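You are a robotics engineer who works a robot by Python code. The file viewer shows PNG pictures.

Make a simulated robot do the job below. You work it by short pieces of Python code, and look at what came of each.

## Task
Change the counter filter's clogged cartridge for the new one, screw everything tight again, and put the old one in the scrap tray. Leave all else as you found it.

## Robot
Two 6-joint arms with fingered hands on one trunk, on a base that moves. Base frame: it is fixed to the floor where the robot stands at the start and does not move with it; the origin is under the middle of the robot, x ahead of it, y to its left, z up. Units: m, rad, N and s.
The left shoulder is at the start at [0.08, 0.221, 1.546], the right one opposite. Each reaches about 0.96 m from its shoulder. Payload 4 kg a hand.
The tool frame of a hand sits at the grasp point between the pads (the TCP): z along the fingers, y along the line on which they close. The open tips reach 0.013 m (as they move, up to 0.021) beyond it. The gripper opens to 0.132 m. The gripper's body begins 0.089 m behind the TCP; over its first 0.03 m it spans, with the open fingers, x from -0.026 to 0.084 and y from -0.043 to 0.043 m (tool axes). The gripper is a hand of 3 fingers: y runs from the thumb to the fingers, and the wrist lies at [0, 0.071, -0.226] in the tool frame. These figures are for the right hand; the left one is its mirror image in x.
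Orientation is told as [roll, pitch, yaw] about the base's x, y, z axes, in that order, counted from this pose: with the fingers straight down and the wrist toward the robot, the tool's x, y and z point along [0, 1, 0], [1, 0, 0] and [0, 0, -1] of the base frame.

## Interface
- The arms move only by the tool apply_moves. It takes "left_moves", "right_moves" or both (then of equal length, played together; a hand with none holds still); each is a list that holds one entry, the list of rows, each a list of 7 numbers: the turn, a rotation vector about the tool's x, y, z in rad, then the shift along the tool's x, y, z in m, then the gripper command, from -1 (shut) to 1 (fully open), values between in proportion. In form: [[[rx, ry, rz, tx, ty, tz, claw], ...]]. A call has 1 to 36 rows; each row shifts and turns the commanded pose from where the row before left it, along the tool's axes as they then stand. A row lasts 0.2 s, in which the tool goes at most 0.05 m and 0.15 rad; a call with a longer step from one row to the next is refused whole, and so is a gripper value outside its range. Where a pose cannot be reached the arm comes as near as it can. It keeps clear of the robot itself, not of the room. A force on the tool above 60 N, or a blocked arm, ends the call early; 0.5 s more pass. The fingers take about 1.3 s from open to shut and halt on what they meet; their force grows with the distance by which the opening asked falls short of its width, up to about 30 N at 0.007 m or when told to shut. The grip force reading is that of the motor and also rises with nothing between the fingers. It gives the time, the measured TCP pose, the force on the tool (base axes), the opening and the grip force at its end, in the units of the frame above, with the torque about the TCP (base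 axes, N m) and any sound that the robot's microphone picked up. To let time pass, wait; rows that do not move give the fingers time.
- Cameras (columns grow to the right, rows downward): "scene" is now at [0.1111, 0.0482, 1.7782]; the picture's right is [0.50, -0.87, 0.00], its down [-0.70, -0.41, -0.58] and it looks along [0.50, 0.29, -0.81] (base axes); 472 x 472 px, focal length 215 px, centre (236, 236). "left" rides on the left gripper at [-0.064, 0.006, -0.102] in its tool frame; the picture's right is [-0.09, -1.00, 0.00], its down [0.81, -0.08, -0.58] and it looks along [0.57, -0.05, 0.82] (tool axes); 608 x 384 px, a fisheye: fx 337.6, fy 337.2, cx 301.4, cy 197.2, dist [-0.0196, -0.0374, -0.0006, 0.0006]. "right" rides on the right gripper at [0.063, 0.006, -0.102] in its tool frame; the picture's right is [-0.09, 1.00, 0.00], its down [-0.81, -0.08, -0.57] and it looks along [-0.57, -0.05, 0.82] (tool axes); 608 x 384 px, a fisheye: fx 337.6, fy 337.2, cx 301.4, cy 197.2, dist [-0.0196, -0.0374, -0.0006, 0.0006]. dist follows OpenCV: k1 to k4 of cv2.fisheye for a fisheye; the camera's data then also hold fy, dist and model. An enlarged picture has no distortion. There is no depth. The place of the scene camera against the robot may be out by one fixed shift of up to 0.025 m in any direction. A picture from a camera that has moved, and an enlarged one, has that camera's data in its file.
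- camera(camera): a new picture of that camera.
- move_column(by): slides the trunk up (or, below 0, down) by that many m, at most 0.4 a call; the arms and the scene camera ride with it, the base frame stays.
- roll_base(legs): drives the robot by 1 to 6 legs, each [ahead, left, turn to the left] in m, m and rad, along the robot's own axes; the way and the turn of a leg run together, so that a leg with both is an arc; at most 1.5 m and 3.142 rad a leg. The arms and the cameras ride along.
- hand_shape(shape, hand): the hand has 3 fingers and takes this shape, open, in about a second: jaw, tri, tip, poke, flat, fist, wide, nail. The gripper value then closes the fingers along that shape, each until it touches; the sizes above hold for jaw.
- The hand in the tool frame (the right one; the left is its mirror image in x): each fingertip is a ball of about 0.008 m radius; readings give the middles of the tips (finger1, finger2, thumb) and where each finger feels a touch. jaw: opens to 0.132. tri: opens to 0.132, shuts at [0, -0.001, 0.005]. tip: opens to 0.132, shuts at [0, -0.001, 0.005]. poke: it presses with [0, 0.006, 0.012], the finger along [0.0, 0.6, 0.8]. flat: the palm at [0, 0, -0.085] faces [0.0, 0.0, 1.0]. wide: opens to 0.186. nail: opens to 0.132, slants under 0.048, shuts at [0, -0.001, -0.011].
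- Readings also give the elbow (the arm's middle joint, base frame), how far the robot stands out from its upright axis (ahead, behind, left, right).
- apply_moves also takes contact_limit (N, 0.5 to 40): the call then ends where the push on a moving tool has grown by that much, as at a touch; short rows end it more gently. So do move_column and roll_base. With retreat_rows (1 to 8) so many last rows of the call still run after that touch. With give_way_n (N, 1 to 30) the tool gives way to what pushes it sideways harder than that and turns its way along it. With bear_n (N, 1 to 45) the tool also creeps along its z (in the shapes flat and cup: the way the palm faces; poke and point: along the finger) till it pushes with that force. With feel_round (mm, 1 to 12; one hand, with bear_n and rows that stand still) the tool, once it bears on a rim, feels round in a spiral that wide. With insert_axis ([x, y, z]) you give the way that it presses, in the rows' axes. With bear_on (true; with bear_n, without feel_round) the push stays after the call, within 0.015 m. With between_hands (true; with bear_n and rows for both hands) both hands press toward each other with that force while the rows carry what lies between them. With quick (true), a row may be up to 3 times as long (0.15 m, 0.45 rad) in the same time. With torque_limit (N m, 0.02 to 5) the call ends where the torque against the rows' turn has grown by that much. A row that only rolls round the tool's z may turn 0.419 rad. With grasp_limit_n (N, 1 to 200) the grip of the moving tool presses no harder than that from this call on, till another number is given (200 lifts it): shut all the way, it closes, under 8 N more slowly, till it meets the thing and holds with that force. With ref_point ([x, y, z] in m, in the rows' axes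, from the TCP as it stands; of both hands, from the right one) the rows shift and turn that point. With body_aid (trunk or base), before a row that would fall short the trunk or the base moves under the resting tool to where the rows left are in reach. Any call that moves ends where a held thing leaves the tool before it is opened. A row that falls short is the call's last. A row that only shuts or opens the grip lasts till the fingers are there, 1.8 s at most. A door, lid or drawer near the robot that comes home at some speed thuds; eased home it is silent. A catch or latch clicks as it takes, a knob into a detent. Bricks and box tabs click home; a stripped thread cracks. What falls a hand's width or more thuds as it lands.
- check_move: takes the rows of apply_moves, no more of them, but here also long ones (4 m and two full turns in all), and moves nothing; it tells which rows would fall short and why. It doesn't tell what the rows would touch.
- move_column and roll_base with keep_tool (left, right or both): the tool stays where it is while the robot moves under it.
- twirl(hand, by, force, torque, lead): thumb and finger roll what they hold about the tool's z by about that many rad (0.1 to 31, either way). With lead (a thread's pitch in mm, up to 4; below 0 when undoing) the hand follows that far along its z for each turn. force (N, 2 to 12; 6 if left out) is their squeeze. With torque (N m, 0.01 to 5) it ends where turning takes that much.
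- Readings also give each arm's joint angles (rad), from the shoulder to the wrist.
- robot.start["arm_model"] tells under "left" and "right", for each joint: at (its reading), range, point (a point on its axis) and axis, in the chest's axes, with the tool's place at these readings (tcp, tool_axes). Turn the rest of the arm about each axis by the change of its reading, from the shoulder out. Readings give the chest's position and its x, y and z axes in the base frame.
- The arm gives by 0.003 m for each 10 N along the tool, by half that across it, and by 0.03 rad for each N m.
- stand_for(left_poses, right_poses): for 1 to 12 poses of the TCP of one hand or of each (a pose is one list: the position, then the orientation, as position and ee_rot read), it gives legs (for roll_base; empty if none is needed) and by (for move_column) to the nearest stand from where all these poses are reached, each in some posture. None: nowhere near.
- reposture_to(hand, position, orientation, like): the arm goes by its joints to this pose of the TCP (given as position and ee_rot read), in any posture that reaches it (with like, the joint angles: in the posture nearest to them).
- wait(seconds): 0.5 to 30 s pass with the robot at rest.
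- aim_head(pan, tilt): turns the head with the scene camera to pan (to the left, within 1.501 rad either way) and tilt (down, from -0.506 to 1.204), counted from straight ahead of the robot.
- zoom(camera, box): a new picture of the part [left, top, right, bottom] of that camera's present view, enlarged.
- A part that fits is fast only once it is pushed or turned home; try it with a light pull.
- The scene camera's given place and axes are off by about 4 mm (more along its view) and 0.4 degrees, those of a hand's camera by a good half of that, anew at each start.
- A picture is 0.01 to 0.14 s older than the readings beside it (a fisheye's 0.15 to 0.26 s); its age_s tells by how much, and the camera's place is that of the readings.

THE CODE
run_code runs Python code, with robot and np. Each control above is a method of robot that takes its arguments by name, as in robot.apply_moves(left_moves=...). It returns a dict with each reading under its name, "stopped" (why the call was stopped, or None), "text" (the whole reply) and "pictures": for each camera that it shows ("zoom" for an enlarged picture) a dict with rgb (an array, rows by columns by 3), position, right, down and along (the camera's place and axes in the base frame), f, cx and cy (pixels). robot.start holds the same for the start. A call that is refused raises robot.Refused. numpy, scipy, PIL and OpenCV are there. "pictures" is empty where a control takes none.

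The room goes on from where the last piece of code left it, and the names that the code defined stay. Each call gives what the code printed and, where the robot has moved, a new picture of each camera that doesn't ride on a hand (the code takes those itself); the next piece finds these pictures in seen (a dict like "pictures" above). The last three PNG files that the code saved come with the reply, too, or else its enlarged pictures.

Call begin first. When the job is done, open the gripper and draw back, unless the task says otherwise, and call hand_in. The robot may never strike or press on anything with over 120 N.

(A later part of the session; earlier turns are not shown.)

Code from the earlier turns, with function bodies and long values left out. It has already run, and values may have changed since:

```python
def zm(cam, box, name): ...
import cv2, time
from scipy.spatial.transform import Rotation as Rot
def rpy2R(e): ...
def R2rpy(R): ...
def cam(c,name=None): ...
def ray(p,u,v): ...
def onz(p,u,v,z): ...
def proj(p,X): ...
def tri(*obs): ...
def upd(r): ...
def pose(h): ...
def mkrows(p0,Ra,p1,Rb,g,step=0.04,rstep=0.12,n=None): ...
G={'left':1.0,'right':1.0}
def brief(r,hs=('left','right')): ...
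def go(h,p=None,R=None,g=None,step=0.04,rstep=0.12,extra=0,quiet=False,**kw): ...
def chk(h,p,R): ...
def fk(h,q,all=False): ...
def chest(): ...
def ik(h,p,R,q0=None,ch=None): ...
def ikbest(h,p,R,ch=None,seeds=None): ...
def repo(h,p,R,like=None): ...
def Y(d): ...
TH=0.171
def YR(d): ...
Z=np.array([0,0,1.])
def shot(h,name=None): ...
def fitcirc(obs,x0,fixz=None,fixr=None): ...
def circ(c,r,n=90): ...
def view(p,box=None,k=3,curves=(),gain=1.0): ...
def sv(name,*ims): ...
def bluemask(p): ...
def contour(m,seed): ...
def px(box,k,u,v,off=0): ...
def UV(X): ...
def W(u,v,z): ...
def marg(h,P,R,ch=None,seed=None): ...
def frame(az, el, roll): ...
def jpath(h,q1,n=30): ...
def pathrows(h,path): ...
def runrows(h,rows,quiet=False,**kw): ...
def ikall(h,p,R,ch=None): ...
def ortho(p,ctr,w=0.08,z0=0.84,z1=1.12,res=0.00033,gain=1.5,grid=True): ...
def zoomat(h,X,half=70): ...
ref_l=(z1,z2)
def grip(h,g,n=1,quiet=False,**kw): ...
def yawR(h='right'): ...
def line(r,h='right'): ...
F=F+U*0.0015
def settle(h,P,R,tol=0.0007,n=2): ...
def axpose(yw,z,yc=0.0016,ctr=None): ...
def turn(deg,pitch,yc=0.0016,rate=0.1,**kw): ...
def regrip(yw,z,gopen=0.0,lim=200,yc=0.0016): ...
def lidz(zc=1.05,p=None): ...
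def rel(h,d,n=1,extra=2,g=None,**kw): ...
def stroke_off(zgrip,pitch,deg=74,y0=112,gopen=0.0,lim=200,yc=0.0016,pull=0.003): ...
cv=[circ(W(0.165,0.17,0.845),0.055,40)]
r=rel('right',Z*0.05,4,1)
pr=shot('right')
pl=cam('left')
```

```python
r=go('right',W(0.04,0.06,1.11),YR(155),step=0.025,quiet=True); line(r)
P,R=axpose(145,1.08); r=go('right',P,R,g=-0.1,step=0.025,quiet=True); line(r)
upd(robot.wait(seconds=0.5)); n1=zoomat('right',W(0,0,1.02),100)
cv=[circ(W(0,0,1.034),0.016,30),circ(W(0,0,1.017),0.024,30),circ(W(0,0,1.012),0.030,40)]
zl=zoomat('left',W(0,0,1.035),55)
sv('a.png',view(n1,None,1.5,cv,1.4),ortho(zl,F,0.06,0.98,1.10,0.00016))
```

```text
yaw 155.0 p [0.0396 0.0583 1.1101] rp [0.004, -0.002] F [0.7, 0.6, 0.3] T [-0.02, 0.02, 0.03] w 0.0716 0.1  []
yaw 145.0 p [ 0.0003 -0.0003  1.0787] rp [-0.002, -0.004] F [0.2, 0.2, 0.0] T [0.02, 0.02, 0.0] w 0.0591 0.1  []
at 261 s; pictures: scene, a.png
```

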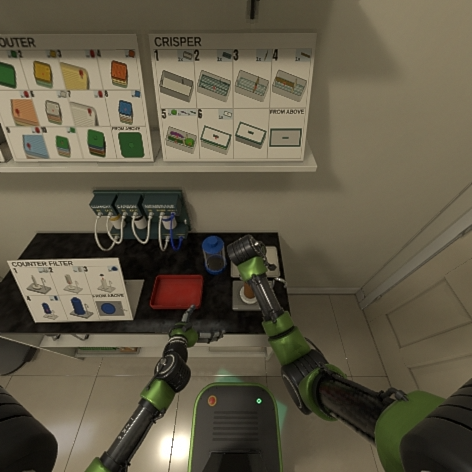

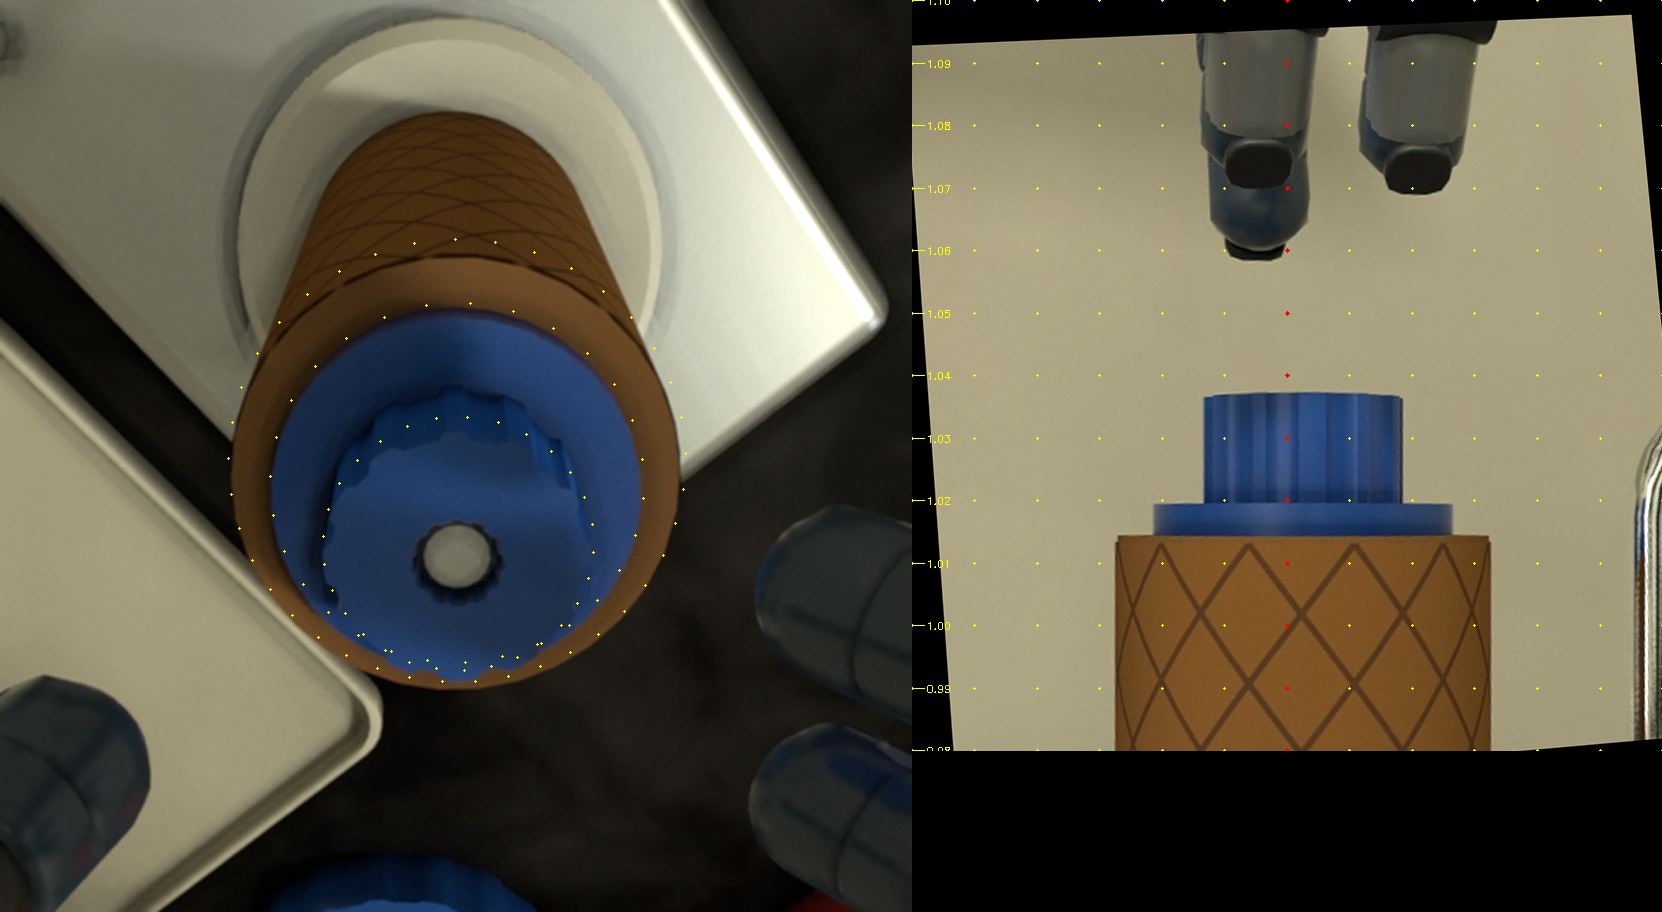

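```python
P,R=axpose(112,1.05,0.002); r=go('right',P,R,step=0.015,quiet=True); line(r)
P,R=axpose(112,1.034,0.002); r=go('right',P,R,step=0.006,extra=2,contact_limit=6,quiet=True); line(r)
r=grip('right',-1,3,grasp_limit_n=10); r=grip('right',-1,3,grasp_limit_n=200); print(r['right_fingertips'])
zl=zoomat('left',W(0,0,1.035),55); sv('a.png',ortho(zl,F,0.06,0.98,1.10,0.00016))
ny0=yawR()
for i in range(5):
    r=upd(robot.apply_moves(right_moves=[[[0,0,-0.02,0,0,0,-1]]*2+[[0,0,0,0,0,0,-1]]*3],torque_limit=1.0,ref_point=[0,0.002,0])); line(r)
```

```text
yaw 112.1 p [0.002  0.0011 1.0508] rp [-0.002, 0.0] F [-0.5, 0.2, -0.3] T [0.01, 0.04, 0.01] w 0.0591 0.1  []
yaw 112.2 p [ 0.0011 -0.0023  1.0342] rp [0.0, 0.0] F [-0.4, 0.1, -0.7] T [0.01, -0.01, -0.04] w 0.0591 0.0  []
right p [0.6956, 0.3341, 1.0341] rot [0.0, -0.002, 2.129] F [0.4, -0.3, -0.1] T [0.05, 0.05, 0.02] w 0.0239 ff 10.3
  > right_touch: [[0.0085, 0.0187, 0.0076], [-0.0081, 0.0166, 0.0063], [0.0006, -0.0111, 0.0039]]
  > right joints allow a turn about the tool's z of: [0.349, -1.396]
right p [0.6954, 0.3328, 1.0327] rot [0.0, -0.003, 2.132] F [1.0, -0.3, 0.1] T [0.05, 0.04, 0.06] w 0.024 ff 29.8
  > right_touch: [[0.0078, 0.0179, 0.0057], [-0.0085, 0.0159, 0.0039], [0.0006, -0.0115, 0.0036]]
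  > right joints allow a turn about the tool's z of: [0.349, -1.396]
[[0.0128, 0.0208, 0.0052], [-0.0118, 0.02, 0.0041], [0.0, -0.0158, 0.0027]]
yaw 113.9 p [ 0.0009 -0.0036  1.0327] rp [0.002, -0.006] F [1.6, -1.3, 0.6] T [0.07, 0.02, -0.06] w 0.0239 29.6  []
yaw 116.2 p [ 0.0012 -0.0034  1.0327] rp [0.002, -0.002] F [-0.1, -1.6, 0.9] T [0.07, 0.08, -0.02] w 0.024 30.1  []
yaw 118.6 p [ 0.0013 -0.0034  1.0327] rp [-0.002, -0.005] F [0.8, -1.2, 0.4] T [0.09, 0.12, -0.01] w 0.024 30.4  []
yaw 121.0 p [ 0.     -0.0034  1.0353] rp [0.002, -0.006] F [0.3, 0.7, 0.9] T [0.05, 0.06, -0.09] w 0.024 29.8  []
yaw 123.1 p [ 0.     -0.0034  1.0354] rp [0.002, -0.003] F [2.3, 1.7, 0.4] T [0.07, -0.01, -0.06] w 0.024 30.0  []
at 272 s; pictures: scene, a.png
```

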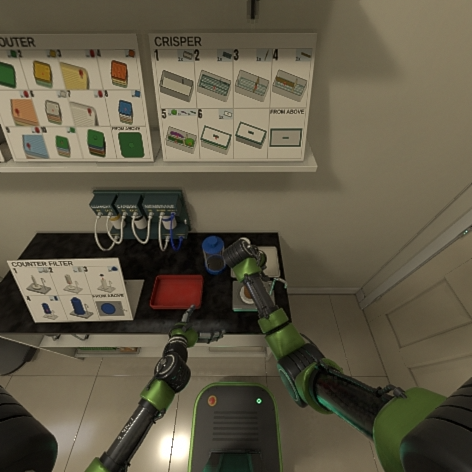

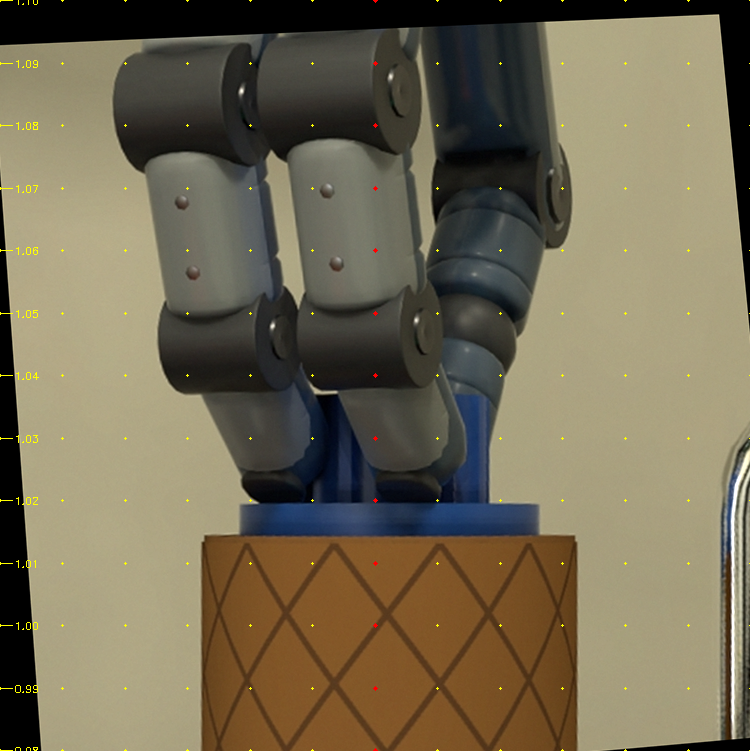

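```python
def nutz(p=None):
    if p is None: p=zoomat('left',W(0,0,1.02),45)
    res=0.00005; z1_=1.045; im=ortho(p,F,0.04,0.995,z1_,res,1.0,False).astype(float)
    bl=((im[...,2]-im[...,0])>12)&(im[...,2]>45)
    br=((im[...,0]-im[...,2])>35)&((im[...,0]-im[...,1])>18)
    rr=np.where(br[:,300:1300].mean(1)>0.6)[0]; top=rr.min()
    xs=np.where(br[top+40])[0]; cs=(xs.min()+xs.max())/2
    wd=bl.sum(1); k=np.where(wd>0.040/res)[0]
    if len(k)==0: return 'no flange'
    xs=np.where(bl[int(k.mean())])[0]
    return 'flange top-cart %.4f bottom-cart %.4f s rel %.4f (cart top %.4f s %.4f)'%((top-k.min())*res,(top-k.max())*res,((xs.min()+xs.max())/2-cs)*res,z1_-top*res,cs*res-0.04)
print('start',nutz(ref_l[1]),nutz(zl))
for i in range(3):
    r=turn(21,0.0015,0.0044,torque_limit=0.6); line(r)
ntot=yawR()-ny0; print(ntot,nutz())
for i in range(3):
    d,free=stroke_off(1.0345+0.0015*ntot/360,0.0015,deg=80,y0=106,gopen=-0.25,lim=18,yc=0.003,pull=0.003); ntot+=d; print('total',round(ntot),nutz())
    if free: break
zl=zoomat('left',W(0,0,1.035),55); sv('a.png',ortho(zl,F,0.06,0.98,1.10,0.00016))
```

```text
start no flange flange top-cart 0.0053 bottom-cart 0.0023 s rel 0.0003 (cart top 1.0140 s 0.0022)
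yaw 144.2 p [ 0.0022 -0.0021  1.0343] rp [-0.001, -0.001] F [1.6, -0.4, 0.8] T [0.0, 0.09, -0.04] w 0.024 30.4  []
yaw 165.4 p [ 0.0029 -0.0018  1.0332] rp [0.001, -0.005] F [0.5, -0.2, -0.1] T [0.0, 0.08, -0.1] w 0.024 30.3  []
yaw 186.3 p [0.0021 0.0009 1.0347] rp [0.004, -0.002] F [-0.9, -1.2, 0.0] T [0.02, 0.02, -0.05] w 0.0241 30.0  []
73.92217289117995 no flange
yaw 185.8 p [0.0034 0.0008 1.0337] rp [0.0, 0.005] F [-1.1, 4.5, -0.2] T [-0.04, 0.24, -0.05] w 0.0299 17.9  []
   pull: dz 0.0001 [-2.1, 3.5, -4.4]
total 154 no flange
yaw 186.1 p [ 0.0006 -0.001   1.0341] rp [0.004, -0.008] F [-0.7, -3.1, -0.7] T [-0.03, 0.03, -0.03] w 0.0255 18.1  []
   pull: dz 0.0003 [-0.2, -3.9, -3.1]
total 234 flange top-cart 0.0061 bottom-cart 0.0060 s rel -0.0008 (cart top 1.0141 s 0.0024)
yaw 186.1 p [0.0014 0.001  1.0355] rp [0.005, -0.009] F [-4.5, 5.2, 0.9] T [0.0, 0.02, -0.08] w 0.0236 18.5  []
   pull: dz 0.0003 [-4.6, 5.4, -2.2]
total 314 flange top-cart 0.0064 bottom-cart 0.0037 s rel -0.0011 (cart top 1.0121 s 0.0019)
at 312 s; pictures: scene, a.png
```

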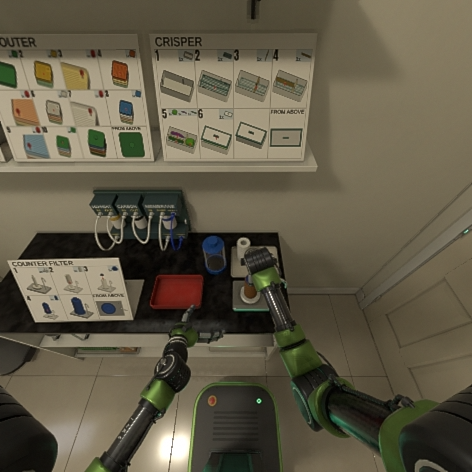

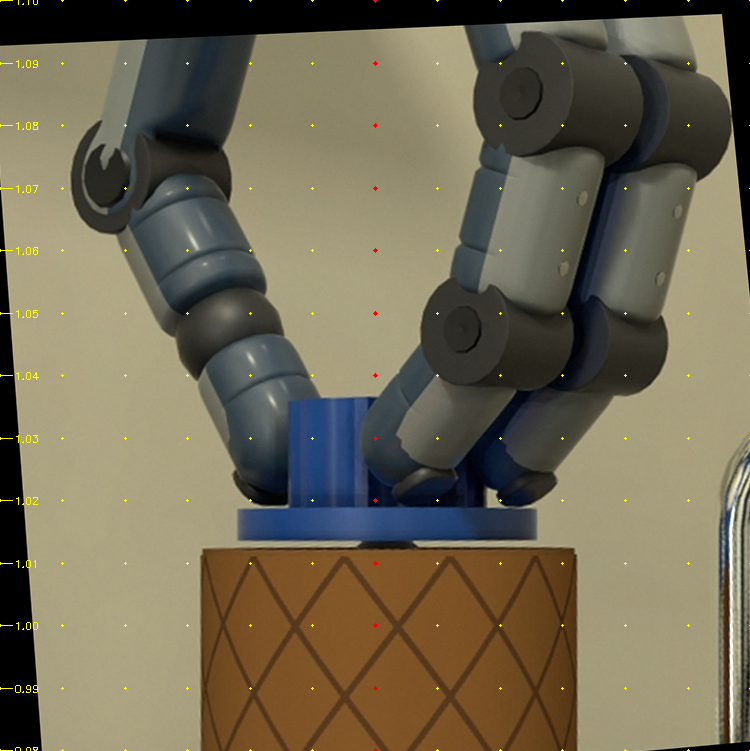

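```python
CM={}
def sync(h):
    p,R=pose(h); CM[h]=[p,R,1]
def mv(h,rows,**kw):
    if h not in CM: sync(h)
    for i in range(0,len(rows),36):
        ch_=rows[i:i+36]
        r=upd(robot.apply_moves(**{h+'_moves':[ch_]},**kw)); G[h]=ch_[-1][6]
        p,R,n=CM[h]; moved=False
        for row in ch_:
            p=p+R@np.array(row[3:6]); R=R@Rot.from_rotvec(row[:3]).as_matrix(); moved|=bool(np.any(np.abs(row[:6])>0))
        pm,Rm=pose(h); f=np.array(r[h+'_force'])
        if r['stopped'] or 'out of reach' in r['text'] or any(k in kw for k in ('bear_n','give_way_n')):
            CM[h]=[pm,Rm,1]
            if r['stopped'] or 'out of reach' in r['text']: break
            continue
        if moved and np.linalg.norm(f)<3.5 and r[h+'_finger_force']<2 or (moved and FREE[0]):
            n=min(n+1,6); p=p+(pm-p)/n; R=R@Rot.from_rotvec(Rot.from_matrix(R.T@Rm).as_rotvec()/n).as_matrix()
        CM[h]=[p,R,n]
    return r
FREE=[False]
def hold(n,g): return [[0,0,0,0,0,0,float(g)]]*n
def prow(h,path,g,step=0.04,rstep=0.14,start=None):
    p0,Ra=(CM[h][0],CM[h][1]) if start is None else start; rows=[]
    for p,R in path:
        rows+=mkrows(p0,Ra,np.array(p,float),R,g,step,rstep); p0,Ra=np.array(p,float),R
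    return rows
def to(h,P=None,R=None,g=None,step=0.025,rstep=0.12,extra=1,show=True,**kw):
    if h not in CM: sync(h)
    g=G[h] if g is None else g
    P=CM[h][0] if P is None else P; R=CM[h][1] if R is None else R
    r=mv(h,prow(h,[(P,R)],g,step,rstep)+hold(extra,g),**kw)
    if show: line(r,h)
    return r
def by(h,d,**kw): return to(h,CM[h][0]+np.array(d,float),**kw)
def gr(h,g,n=1,**kw): return mv(h,hold(n,g),**kw)
def cyaw(h='right'): return np.degrees(R2rpy(CM[h][1])[2]-TH)%360
def arc(ya,yb,za,zb,yc,ctr=None,dmax=6):
    n=max(1,int(np.ceil(abs(yb-ya)/dmax))); return [axpose(ya+(yb-ya)*s,za+(zb-za)*s,yc,ctr) for s in np.linspace(0,1,n+1)[1:]]
def stroke(ya,yb,z,pitch,yc,gopen,lim=200,pull=0.0,tl=0.6,ctr=None,dmax=6):
    h='right'
    gr(h,gopen,1)
    mv(h,prow(h,arc(cyaw(),ya,CM[h][0][2],z,yc,ctr,7.5),gopen)+hold(1,gopen))
    to(h,*axpose(ya,z,yc,ctr),show=False,extra=0)
    r=gr(h,-1,3,grasp_limit_n=lim); a=yawR(); f0=r['right_force']; tips=r['right_fingertips']
    r=mv(h,prow(h,arc(ya,yb,z,z+pitch*(yb-ya)/360,yc,ctr,dmax),-1)+hold(3,-1),torque_limit=tl); line(r); d=yawR()-a
    free=False
    if pull and not r['stopped']:
        za=r['right_position'][2]; fa=r['right_force'][2]
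        r=by(h,Z*pull,step=0.002,extra=3,show=False); print('   grip F',f0,'tips y',[t[1] for t in tips],'pull: dz %.4f'%(r['right_position'][2]-za),r['right_force'])
        free=r['right_force'][2]>-2.0 and r['right_position'][2]-za>0.4*pull
        if not free: by(h,-Z*pull,step=0.002,extra=0,show=False)
    return d,free
gr('right',-0.2,2); sync('right')
for i in range(4):
    d,free=stroke(106,186,1.036+0.0015*ntot/360,0.0015,0.002,-0.2,200,0.004); ntot+=d; print('total',round(ntot),nutz())
    if free: break
zl=zoomat('left',W(0,0,1.035),55); sv('a.png',ortho(zl,F,0.06,0.98,1.10,0.00016))
```

```text
yaw 185.9 p [0.0017 0.0018 1.0372] rp [0.004, -0.006] F [-1.6, 2.1, 1.9] T [-0.04, 0.07, -0.08] w 0.0232 30.3  []
   grip F [0.3, 0.5, 0.8] tips y [0.0212, 0.018, -0.0184] pull: dz 0.0004 [0.1, 3.1, -4.7]
total 394 flange top-cart 0.0067 bottom-cart 0.0024 s rel -0.0009 (cart top 1.0121 s 0.0019)
yaw 186.1 p [0.0017 0.0004 1.0376] rp [-0.001, -0.002] F [2.5, 4.0, 1.1] T [-0.02, 0.05, -0.05] w 0.0228 30.1  []
   grip F [-0.1, -0.6, -0.9] tips y [0.0209, 0.0186, -0.0163] pull: dz -0.0002 [1.5, 4.2, -8.0]
total 474 flange top-cart 0.0073 bottom-cart 0.0028 s rel -0.0007 (cart top 1.0120 s 0.0025)
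yaw 185.8 p [0.002  0.0023 1.0377] rp [0.0, -0.005] F [-4.2, 4.6, -1.1] T [-0.02, 0.07, -0.06] w 0.024 30.4  []
   grip F [-0.5, 1.0, 0.5] tips y [0.0211, 0.0201, -0.0164] pull: dz -0.0002 [-0.9, 5.9, -6.2]
total 554 flange top-cart 0.0076 bottom-cart 0.0031 s rel -0.0011 (cart top 1.0119 s 0.0023)
yaw 185.9 p [0.0019 0.0017 1.0378] rp [0.002, -0.006] F [-3.5, 5.3, 0.4] T [-0.03, 0.09, -0.09] w 0.0247 29.6  []
   grip F [0.6, 0.1, 0.8] tips y [0.0212, 0.0196, -0.018] pull: dz 0.0003 [-3.3, 6.0, -5.5]
total 633 flange top-cart 0.0077 bottom-cart 0.0040 s rel -0.0006 (cart top 1.0121 s 0.0025)
at 364 s; pictures: scene, a.png
```

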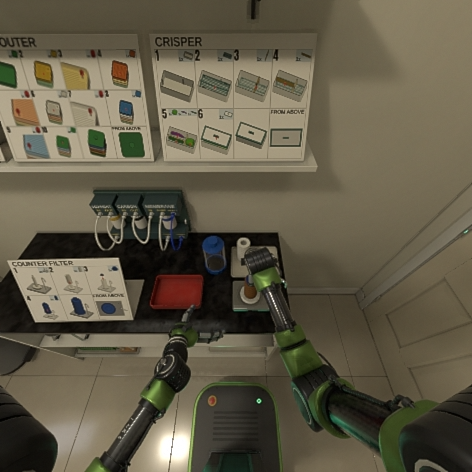

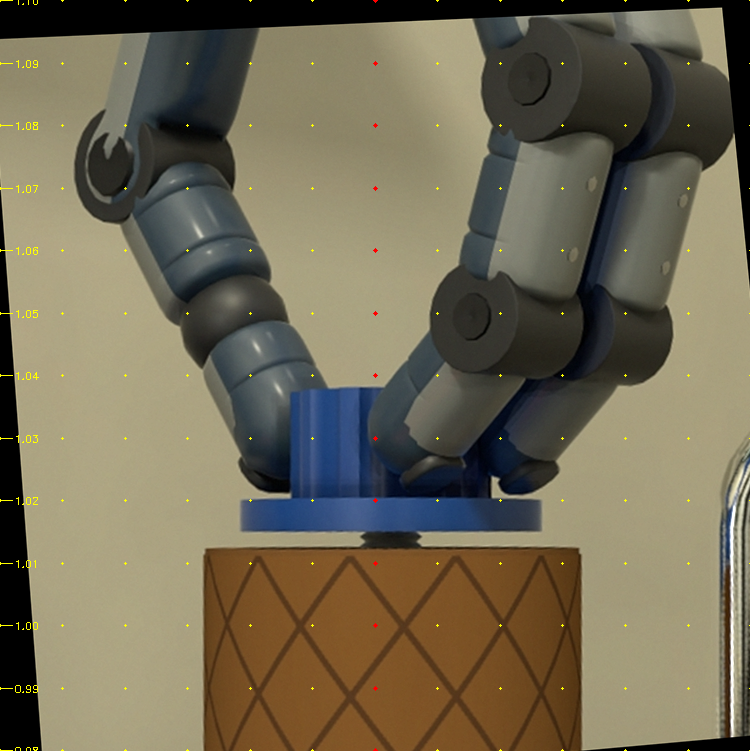

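```python
F=F+np.array([-0.001,0.0002,0])
for i in range(8):
    d,free=stroke(106,186,1.036+0.0015*ntot/360,0.0015,0.002,-0.2,200,0.004); ntot+=d; print('total',round(ntot),nutz())
    if free: break
zl=zoomat('left',W(0,0,1.035),55); sv('a.png',ortho(zl,F,0.06,0.98,1.10,0.00016))
```

```text
yaw 185.7 p [0.0036 0.0026 1.0359] rp [0.002, 0.0] F [-1.2, 6.8, -0.5] T [0.01, 0.09, -0.06] w 0.0238 30.4  []
   grip F [0.9, 0.7, 0.1] tips y [0.021, 0.0185, -0.0174] pull: dz 0.0005 [0.0, 6.2, -5.2]
total 713 flange top-cart 0.0083 bottom-cart 0.0036 s rel -0.0007 (cart top 1.0121 s 0.0021)
yaw 185.9 p [0.0036 0.0001 1.0389] rp [0.001, -0.002] F [-1.0, 4.3, 1.4] T [0.01, 0.08, 0.0] w 0.0225 30.1  []
   grip F [0.0, -0.3, -0.5] tips y [0.0224, 0.0205, -0.017] pull: dz 0.0005 [0.9, 4.6, -6.6]
total 793 flange top-cart 0.0085 bottom-cart 0.0039 s rel -0.0008 (cart top 1.0121 s 0.0021)
yaw 185.9 p [0.0022 0.0009 1.0373] rp [0.001, 0.004] F [0.6, 3.8, 0.0] T [-0.07, 0.1, -0.02] w 0.0229 30.2  []
   grip F [0.3, 0.7, -0.3] tips y [0.0215, 0.0206, -0.0171] pull: dz 0.0005 [0.3, 5.8, -8.1]
total 873 flange top-cart 0.0090 bottom-cart 0.0043 s rel -0.0005 (cart top 1.0121 s 0.0022)
yaw 185.8 p [ 0.0011 -0.0008  1.0385] rp [0.002, -0.005] F [-0.6, 1.6, 0.2] T [-0.01, 0.01, -0.02] w 0.026 21.0  []
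   grip F [-1.7, 0.7, 0.0] tips y [0.0194, 0.0203, -0.0184] pull: dz 0.0005 [-0.4, 2.3, -9.0]
total 953 flange top-cart 0.0093 bottom-cart 0.0046 s rel -0.0007 (cart top 1.0142 s 0.0013)
yaw 185.7 p [0.0017 0.0011 1.038 ] rp [0.001, -0.004] F [0.1, 3.4, 0.2] T [-0.03, 0.08, -0.05] w 0.0255 30.3  []
   grip F [0.7, 2.1, 0.9] tips y [0.0195, 0.019, -0.0195] pull: dz 0.0007 [0.9, 5.0, -7.6]
total 1033 flange top-cart 0.0097 bottom-cart 0.0051 s rel -0.0007 (cart top 1.0106 s 0.0037)
yaw 185.9 p [ 0.0033 -0.0003  1.0383] rp [0.006, -0.006] F [-1.0, 3.9, -1.2] T [0.03, 0.08, -0.09] w 0.0241 30.5  []
   grip F [-0.3, 0.3, 0.9] tips y [0.0191, 0.0202, -0.0177] pull: dz 0.0021 [1.6, 4.4, -7.7]
total 1113 flange top-cart 0.0100 bottom-cart 0.0054 s rel -0.0009 (cart top 1.0107 s 0.0039)
yaw 185.9 p [ 0.0022 -0.0008  1.0386] rp [0.002, -0.005] F [-1.1, 4.9, 0.4] T [0.02, 0.07, -0.06] w 0.0247 29.8  []
   grip F [-1.9, 1.1, 0.5] tips y [0.0206, 0.0208, -0.018] pull: dz 0.0004 [1.4, 4.5, -5.6]
total 1193 flange top-cart 0.0104 bottom-cart 0.0054 s rel -0.0005 (cart top 1.0107 s 0.0040)
yaw 185.8 p [ 0.0012 -0.0002  1.0394] rp [-0.003, -0.005] F [-2.2, 2.3, -1.3] T [-0.02, 0.06, -0.02] w 0.0239 29.7  []
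   grip F [-0.8, 2.1, -0.1] tips y [0.0189, 0.0217, -0.0183] pull: dz 0.0004 [-0.7, 2.8, -6.8]
total 1273 flange top-cart 0.0108 bottom-cart 0.0057 s rel -0.0004 (cart top 1.0107 s 0.0038)
at 470 s; pictures: scene, a.png
```

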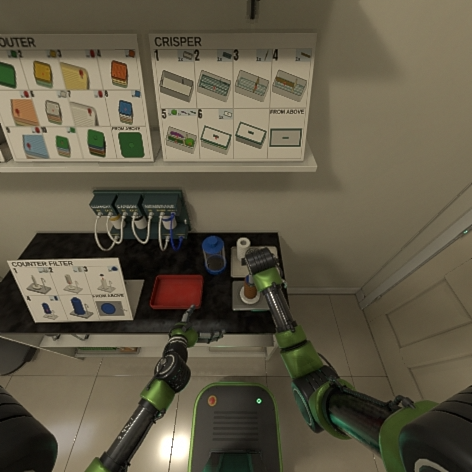

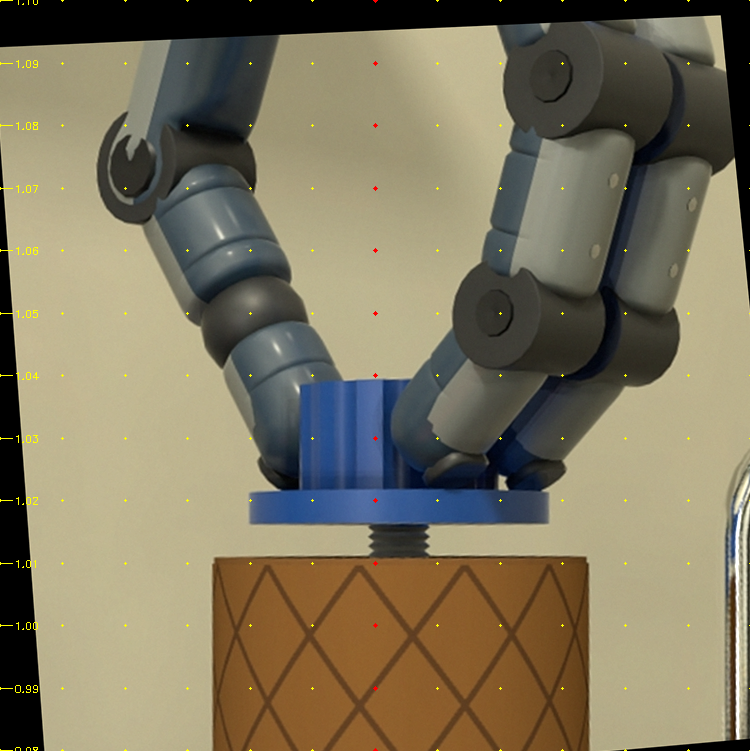

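```python
t0=time.time()
for i in range(10):
    d,free=stroke(98,188,1.0372+0.0015*ntot/360,0.0015,0.002,-0.2,200,0.004); ntot+=d; print('total',round(ntot),nutz())
    if free: break
print(time.time()-t0)
zl=zoomat('left',W(0,0,1.035),55); n2=zoomat('right',W(0,0,1.04),70); sv('a.png',ortho(zl,F,0.06,0.98,1.10,0.00016),view(n2,None,1.2,(),1.5))
```

```text
yaw 187.9 p [ 0.0021 -0.001   1.0409] rp [0.001, 0.004] F [0.8, 3.9, 0.7] T [0.0, 0.02, -0.08] w 0.0241 30.1  []
   grip F [-1.2, 1.1, 0.2] tips y [0.0199, 0.0208, -0.0167] pull: dz 0.0009 [1.9, 3.3, -8.3]
total 1363 flange top-cart 0.0110 bottom-cart 0.0062 s rel -0.0008 (cart top 1.0106 s 0.0042)
yaw 188.1 p [0.0012 0.0004 1.0423] rp [-0.003, -0.003] F [-2.2, 2.8, -0.2] T [0.0, 0.04, 0.0] w 0.0235 29.5  []
   grip F [-1.8, 0.0, -0.6] tips y [0.0198, 0.021, -0.0165] pull: dz 0.0016 [-1.6, 2.2, -1.3]
total 1453 flange top-cart 0.0151 bottom-cart 0.0106 s rel -0.0004 (cart top 1.0106 s 0.0041)
41.26716208457947
at 496 s; pictures: scene, a.png
```

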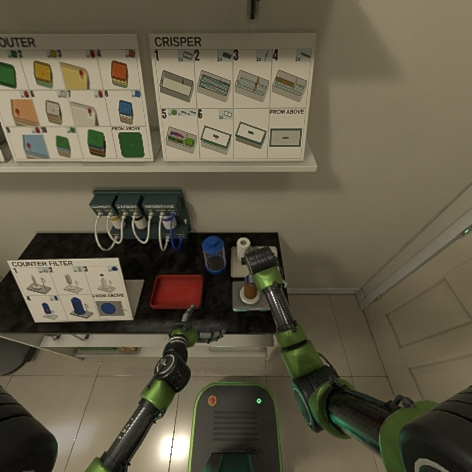

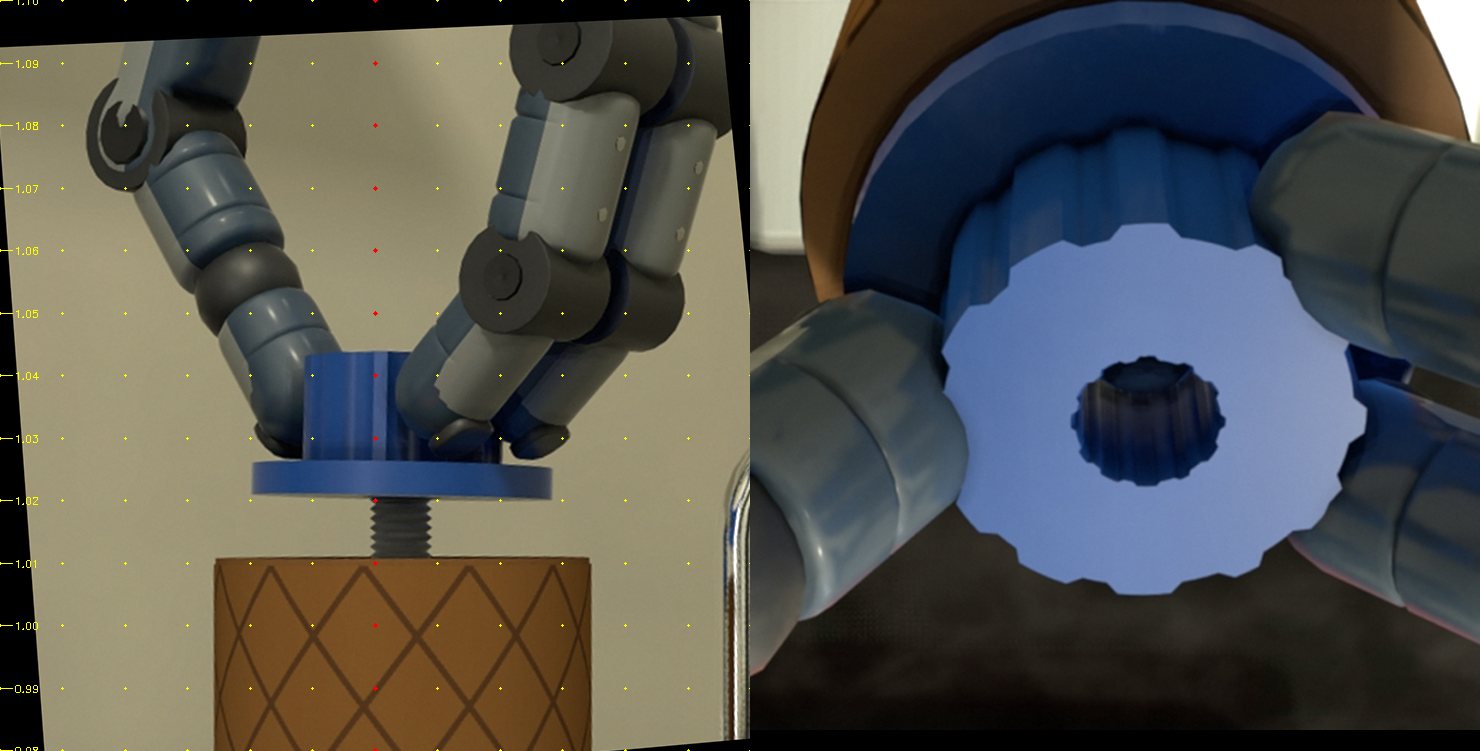

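```python
N_off=dict(tot=ntot,cm=[np.array(a) for a in CM['right'][:2]],img=n2)
r=by('right',Z*0.008,step=0.002,contact_limit=5)
r=by('right',Z*0.02,step=0.003,contact_limit=5)
zl=zoomat('left',W(0,0,1.035),55); n3=zoomat('right',W(0,0,1.06),100); sv('a.png',ortho(zl,F,0.06,0.98,1.10,0.00016),view(n3,None,1.2,(),1.5))
```

```text
yaw 188.0 p [0.0023 0.0002 1.0528] rp [-0.003, -0.005] F [-0.4, 2.1, -0.8] T [0.04, 0.02, -0.02] w 0.0235 29.9  []
yaw 188.0 p [ 0.0013 -0.0001  1.0735] rp [-0.003, -0.005] F [0.6, -0.1, 0.1] T [-0.01, 0.03, -0.01] w 0.0238 30.4  []
at 499 s; pictures: scene, a.png
```

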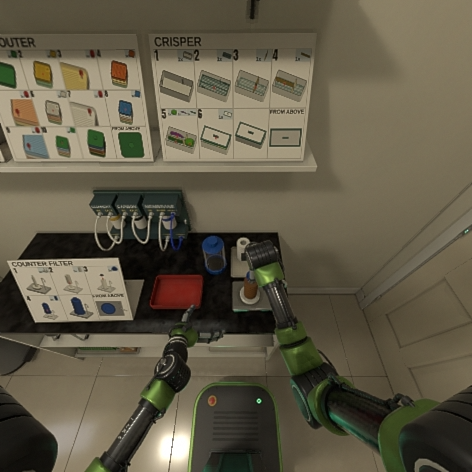

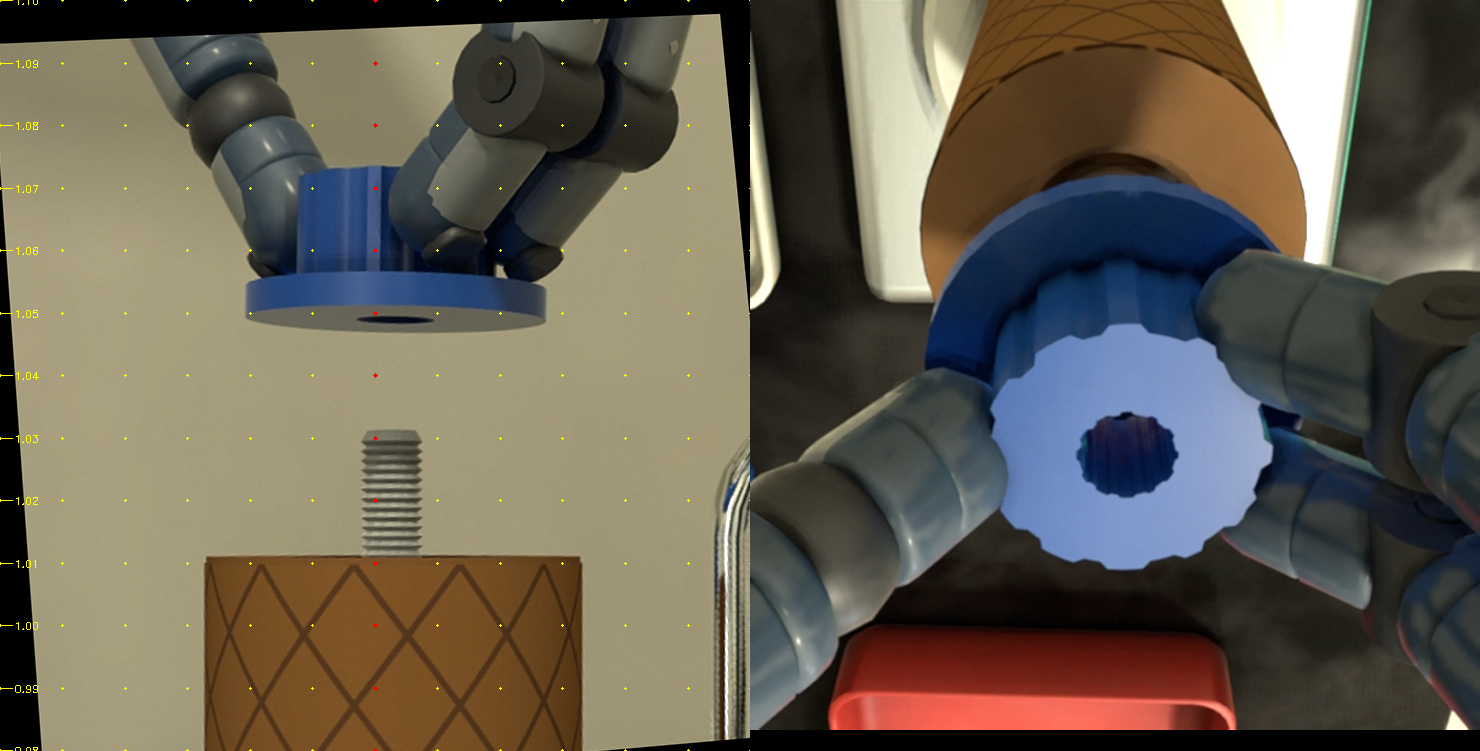

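```python
print([(yw,marg('right',W(-0.112,-0.06,0.875),YR(yw))) for yw in (140,160,170,180)])
FREE[0]=True
r=to('right',W(-0.115,-0.04,1.075),YR(165))
r=to('right',W(-0.115,-0.06,0.95),YR(165),step=0.02)
r=to('right',W(-0.112,-0.06,0.885),YR(165),step=0.01,contact_limit=5)
pr=shot('right'); pl=cam('left')
sv('a.png',view(pr,None,1.5,(),1.4),view(pl,None,1.5,(),1.4)[::-1,::-1])
```

```text
[(140, 0.84), (160, 0.88), (170, 0.66), (180, 0.38)]
yaw 165.0 p [-0.1167 -0.0393  1.0738] rp [0.004, -0.003] F [0.4, -1.3, -1.2] T [-0.03, 0.01, 0.0] w 0.0238 29.8  []
yaw 165.0 p [-0.1148 -0.0609  0.9494] rp [0.004, -0.003] F [0.0, 0.2, 0.5] T [0.01, -0.02, -0.02] w 0.024 29.9  []
yaw 165.0 p [-0.1118 -0.0598  0.8835] rp [-0.003, -0.001] F [0.8, 0.2, -0.1] T [-0.03, -0.02, 0.02] w 0.024 30.3  []
at 508 s; pictures: scene, a.png
```

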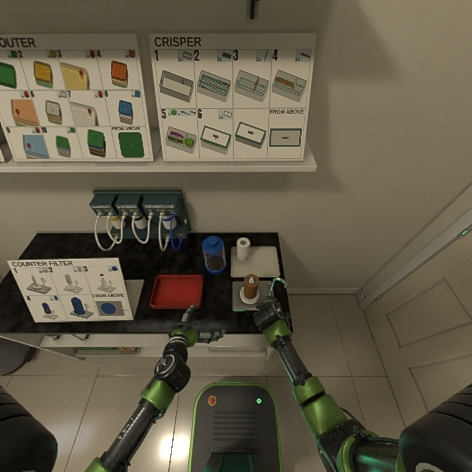

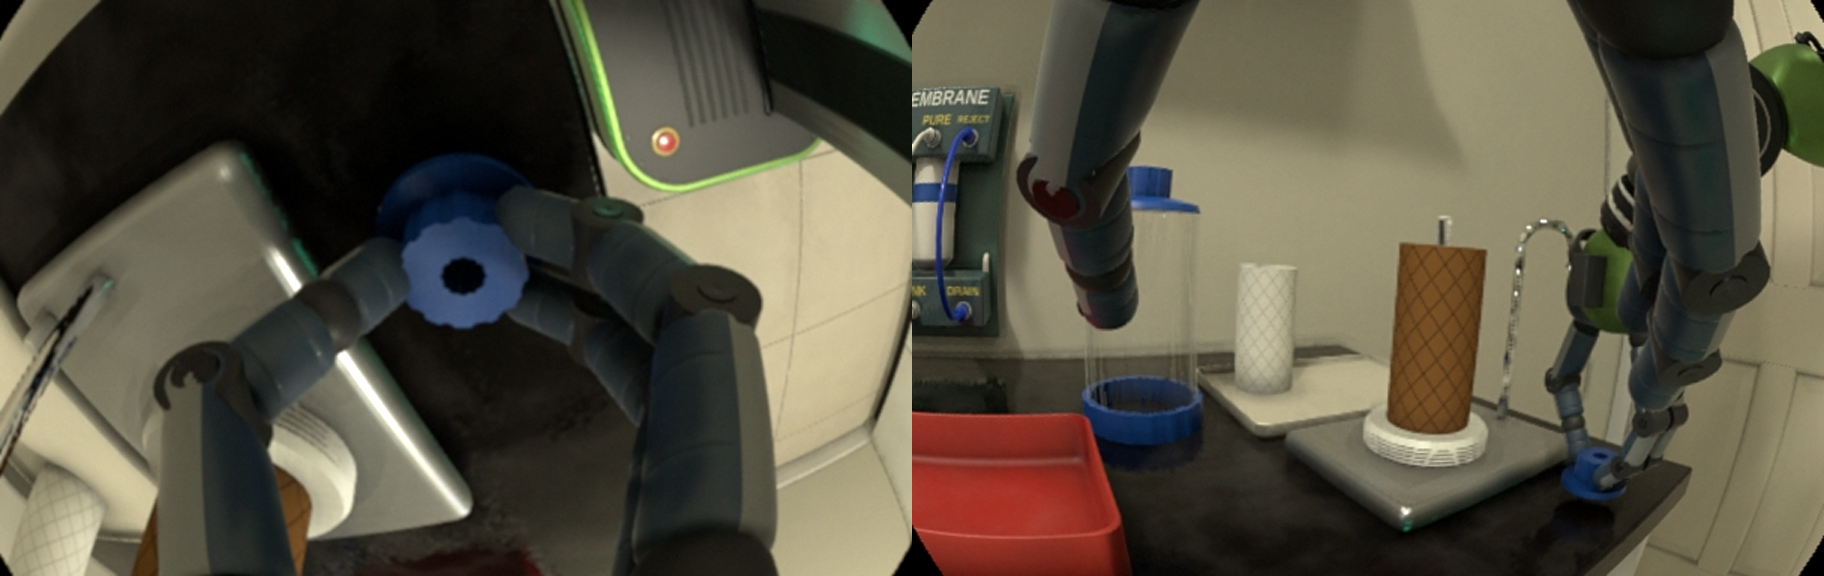

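```python
r=to('right',W(-0.116,-0.06,0.877),step=0.004,contact_limit=4)
FREE[0]=False
r=by('right',-Z*0.014,step=0.001,contact_limit=3)
r=upd(robot.wait(seconds=0.6)); line(r)
N_park=[np.array(a) for a in CM['right'][:2]]
for g in (-0.55,-0.45,-0.3): r=gr('right',g,1); line(r)
r=by('right',Z*0.04,step=0.008)
pr=shot('right'); n4=zoomat('right',W(-0.116,-0.06,0.86),80); pl=cam('left')
sv('a.png',view(n4,None,1,(),1.4),view(pl,None,1.5,(),1.4)[::-1,::-1])
```

```text
yaw 165.0 p [-0.1158 -0.0613  0.8757] rp [-0.003, -0.001] F [-0.6, 0.4, 0.5] T [-0.01, -0.01, 0.0] w 0.024 30.2  []
yaw 165.0 p [-0.1157 -0.06    0.871 ] rp [-0.003, -0.001] F [0.3, -0.9, 2.0] T [0.01, 0.0, 0.02] w 0.0247 30.2 stopped in row 10 (right hand): the force on the tool changed by as much as was asked; the commanded pose now lies on the row's line, as far along as the tool got []
yaw 165.0 p [-0.1161 -0.0599  0.871 ] rp [-0.003, -0.001] F [0.4, -0.6, 1.3] T [0.0, -0.01, 0.01] w 0.0247 30.1  []
yaw 165.0 p [-0.1159 -0.0608  0.8699] rp [-0.002, -0.001] F [0.4, 0.2, 1.1] T [-0.01, 0.02, 0.02] w 0.0289 0.1  []
yaw 165.0 p [-0.1156 -0.0607  0.8698] rp [-0.003, -0.001] F [-0.2, -0.3, -0.4] T [0.01, 0.0, 0.02] w 0.0364 0.2  []
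yaw 165.0 p [-0.1156 -0.0607  0.8698] rp [-0.003, -0.001] F [-1.1, 0.5, -0.2] T [0.0, 0.0, 0.05] w 0.0455 0.0  []
yaw 165.0 p [-0.1161 -0.0612  0.9103] rp [-0.002, -0.001] F [-0.6, 0.4, -0.7] T [0.02, 0.01, 0.01] w 0.0457 0.1  []
at 517 s; pictures: scene, a.png
```

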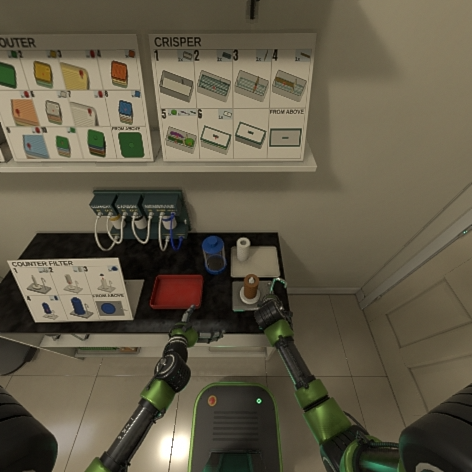

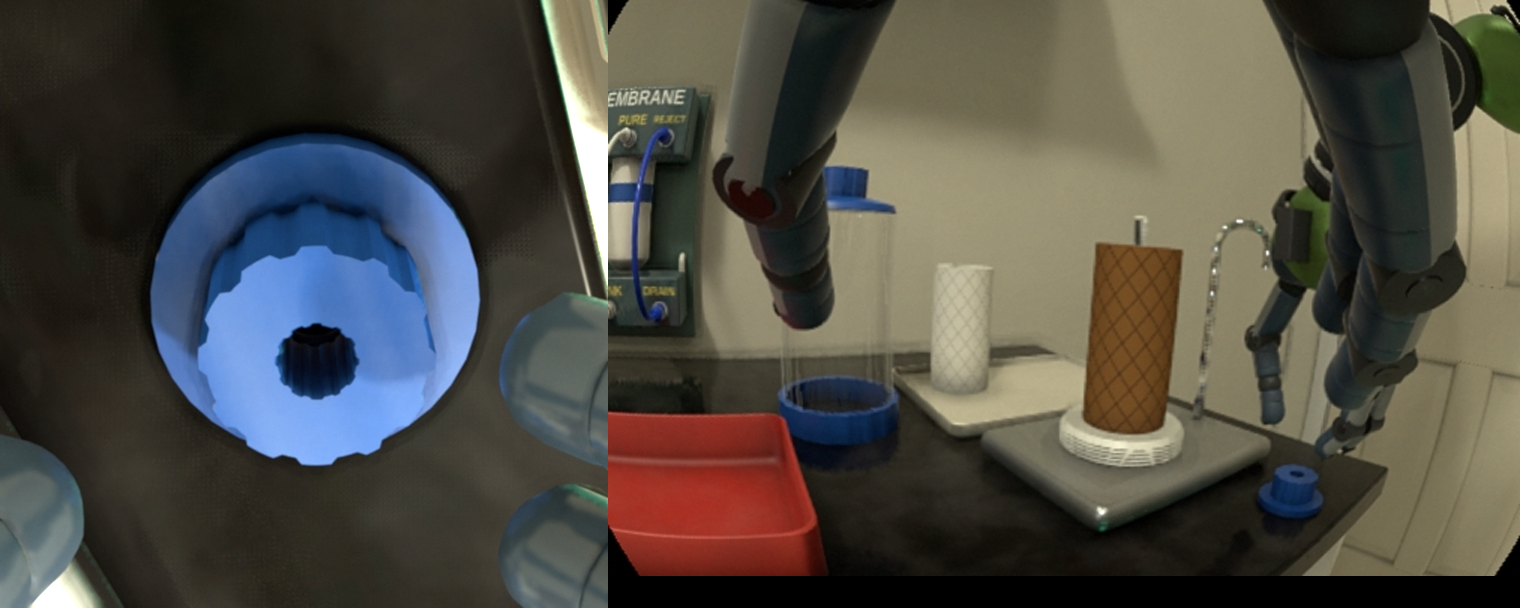

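```python
r=to('right',W(-0.116,-0.05,1.07),step=0.03)
r=to('right',W(0,0,1.07),YR(165),g=0.4,step=0.025)
upd(robot.wait(seconds=0.5)); n5=zoomat('right',W(0,0,1.012),100)
r=to('right',W(0,0,0.997),step=0.012,contact_limit=5)
r=gr('right',-1,3,grasp_limit_n=15); brief(r,('right',)); print(r['right_fingertips'])
zl=zoomat('left',W(0,0,1.01),70)
cv=[circ(W(0,0,1.031),0.004,12),circ(W(0,0,1.012),0.015,30),circ(W(0,0,1.012),0.030,40)]
sv('a.png',view(n5,None,1.3,cv,1.4),ortho(zl,F,0.07,0.95,1.09,0.00018))
```

```text
yaw 165.0 p [-0.1166 -0.0494  1.0707] rp [-0.003, -0.001] F [-0.1, 0.0, 0.0] T [0.01, 0.01, 0.02] w 0.0457 0.2  []
yaw 165.0 p [ 0.0005 -0.0018  1.0694] rp [-0.002, -0.001] F [0.7, 0.2, -0.8] T [0.04, 0.0, -0.02] w 0.0941 0.1  []
yaw 165.0 p [0.0007 0.0007 0.9971] rp [-0.002, -0.001] F [-0.3, 0.5, 0.2] T [0.01, 0.01, -0.01] w 0.0941 0.0  []
right p [0.6932, 0.3374, 0.9953] rot [-0.002, -0.003, 3.05] F [-0.7, 0.0, 0.1] T [0.0, 0.07, 0.01] w 0.052 ff 14.9
  > right_touch: [[0.011, 0.0311, 0.0044], [-0.0098, 0.0292, 0.0053], [0.0006, -0.0266, 0.003]]
  > right joints allow a turn about the tool's z of: [1.396, -0.349]
[[0.0121, 0.0358, 0.0047], [-0.0117, 0.0337, 0.0048], [0.0005, -0.0329, 0.0033]]
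at 527 s; pictures: scene, a.png
```

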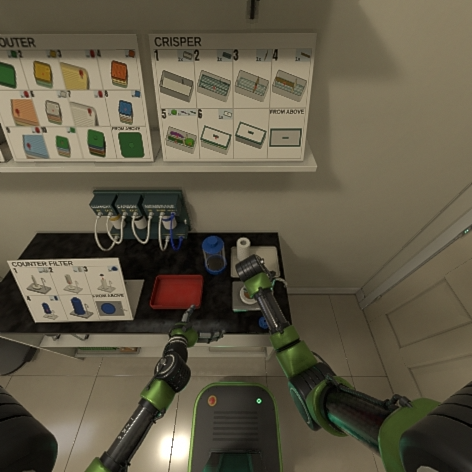

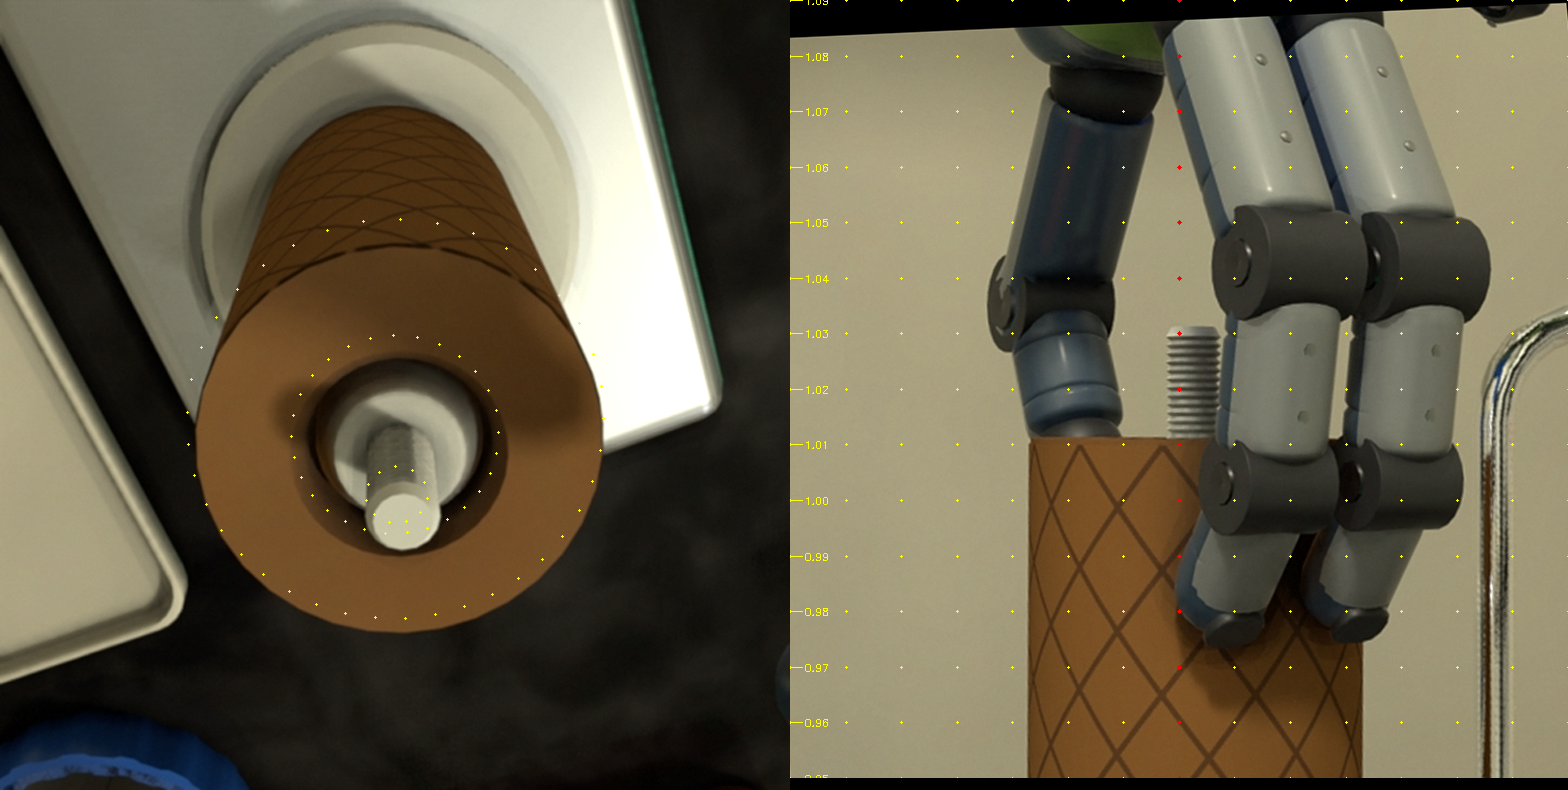

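```python
C_grip=[np.array(a) for a in CM['right'][:2]]; C_img=zoomat('right',W(0,0,1.012),150)
r=by('right',Z*0.02,step=0.004,contact_limit=8)
r=by('right',Z*0.06,step=0.005,contact_limit=8)
r=by('right',Z*0.085,step=0.005,contact_limit=8)
zl=zoomat('left',W(0,0,1.02),150)
sv('a.png',ortho(zl,F,0.07,0.86,1.18,0.00035))
```

```text
yaw 165.0 p [0.0009 0.0001 1.0152] rp [-0.004, -0.002] F [-0.3, -0.3, -2.3] T [-0.01, 0.05, 0.01] w 0.052 15.1  []
yaw 165.0 p [0.0013 0.     1.0751] rp [-0.001, -0.005] F [-1.8, -0.1, -1.9] T [-0.03, 0.1, -0.02] w 0.052 14.9  []
yaw 165.0 p [ 0.001  -0.0001  1.1615] rp [-0.001, -0.003] F [-0.5, -0.2, -0.9] T [-0.01, 0.03, -0.01] w 0.0519 14.3  []
at 536 s; pictures: scene, a.png
```

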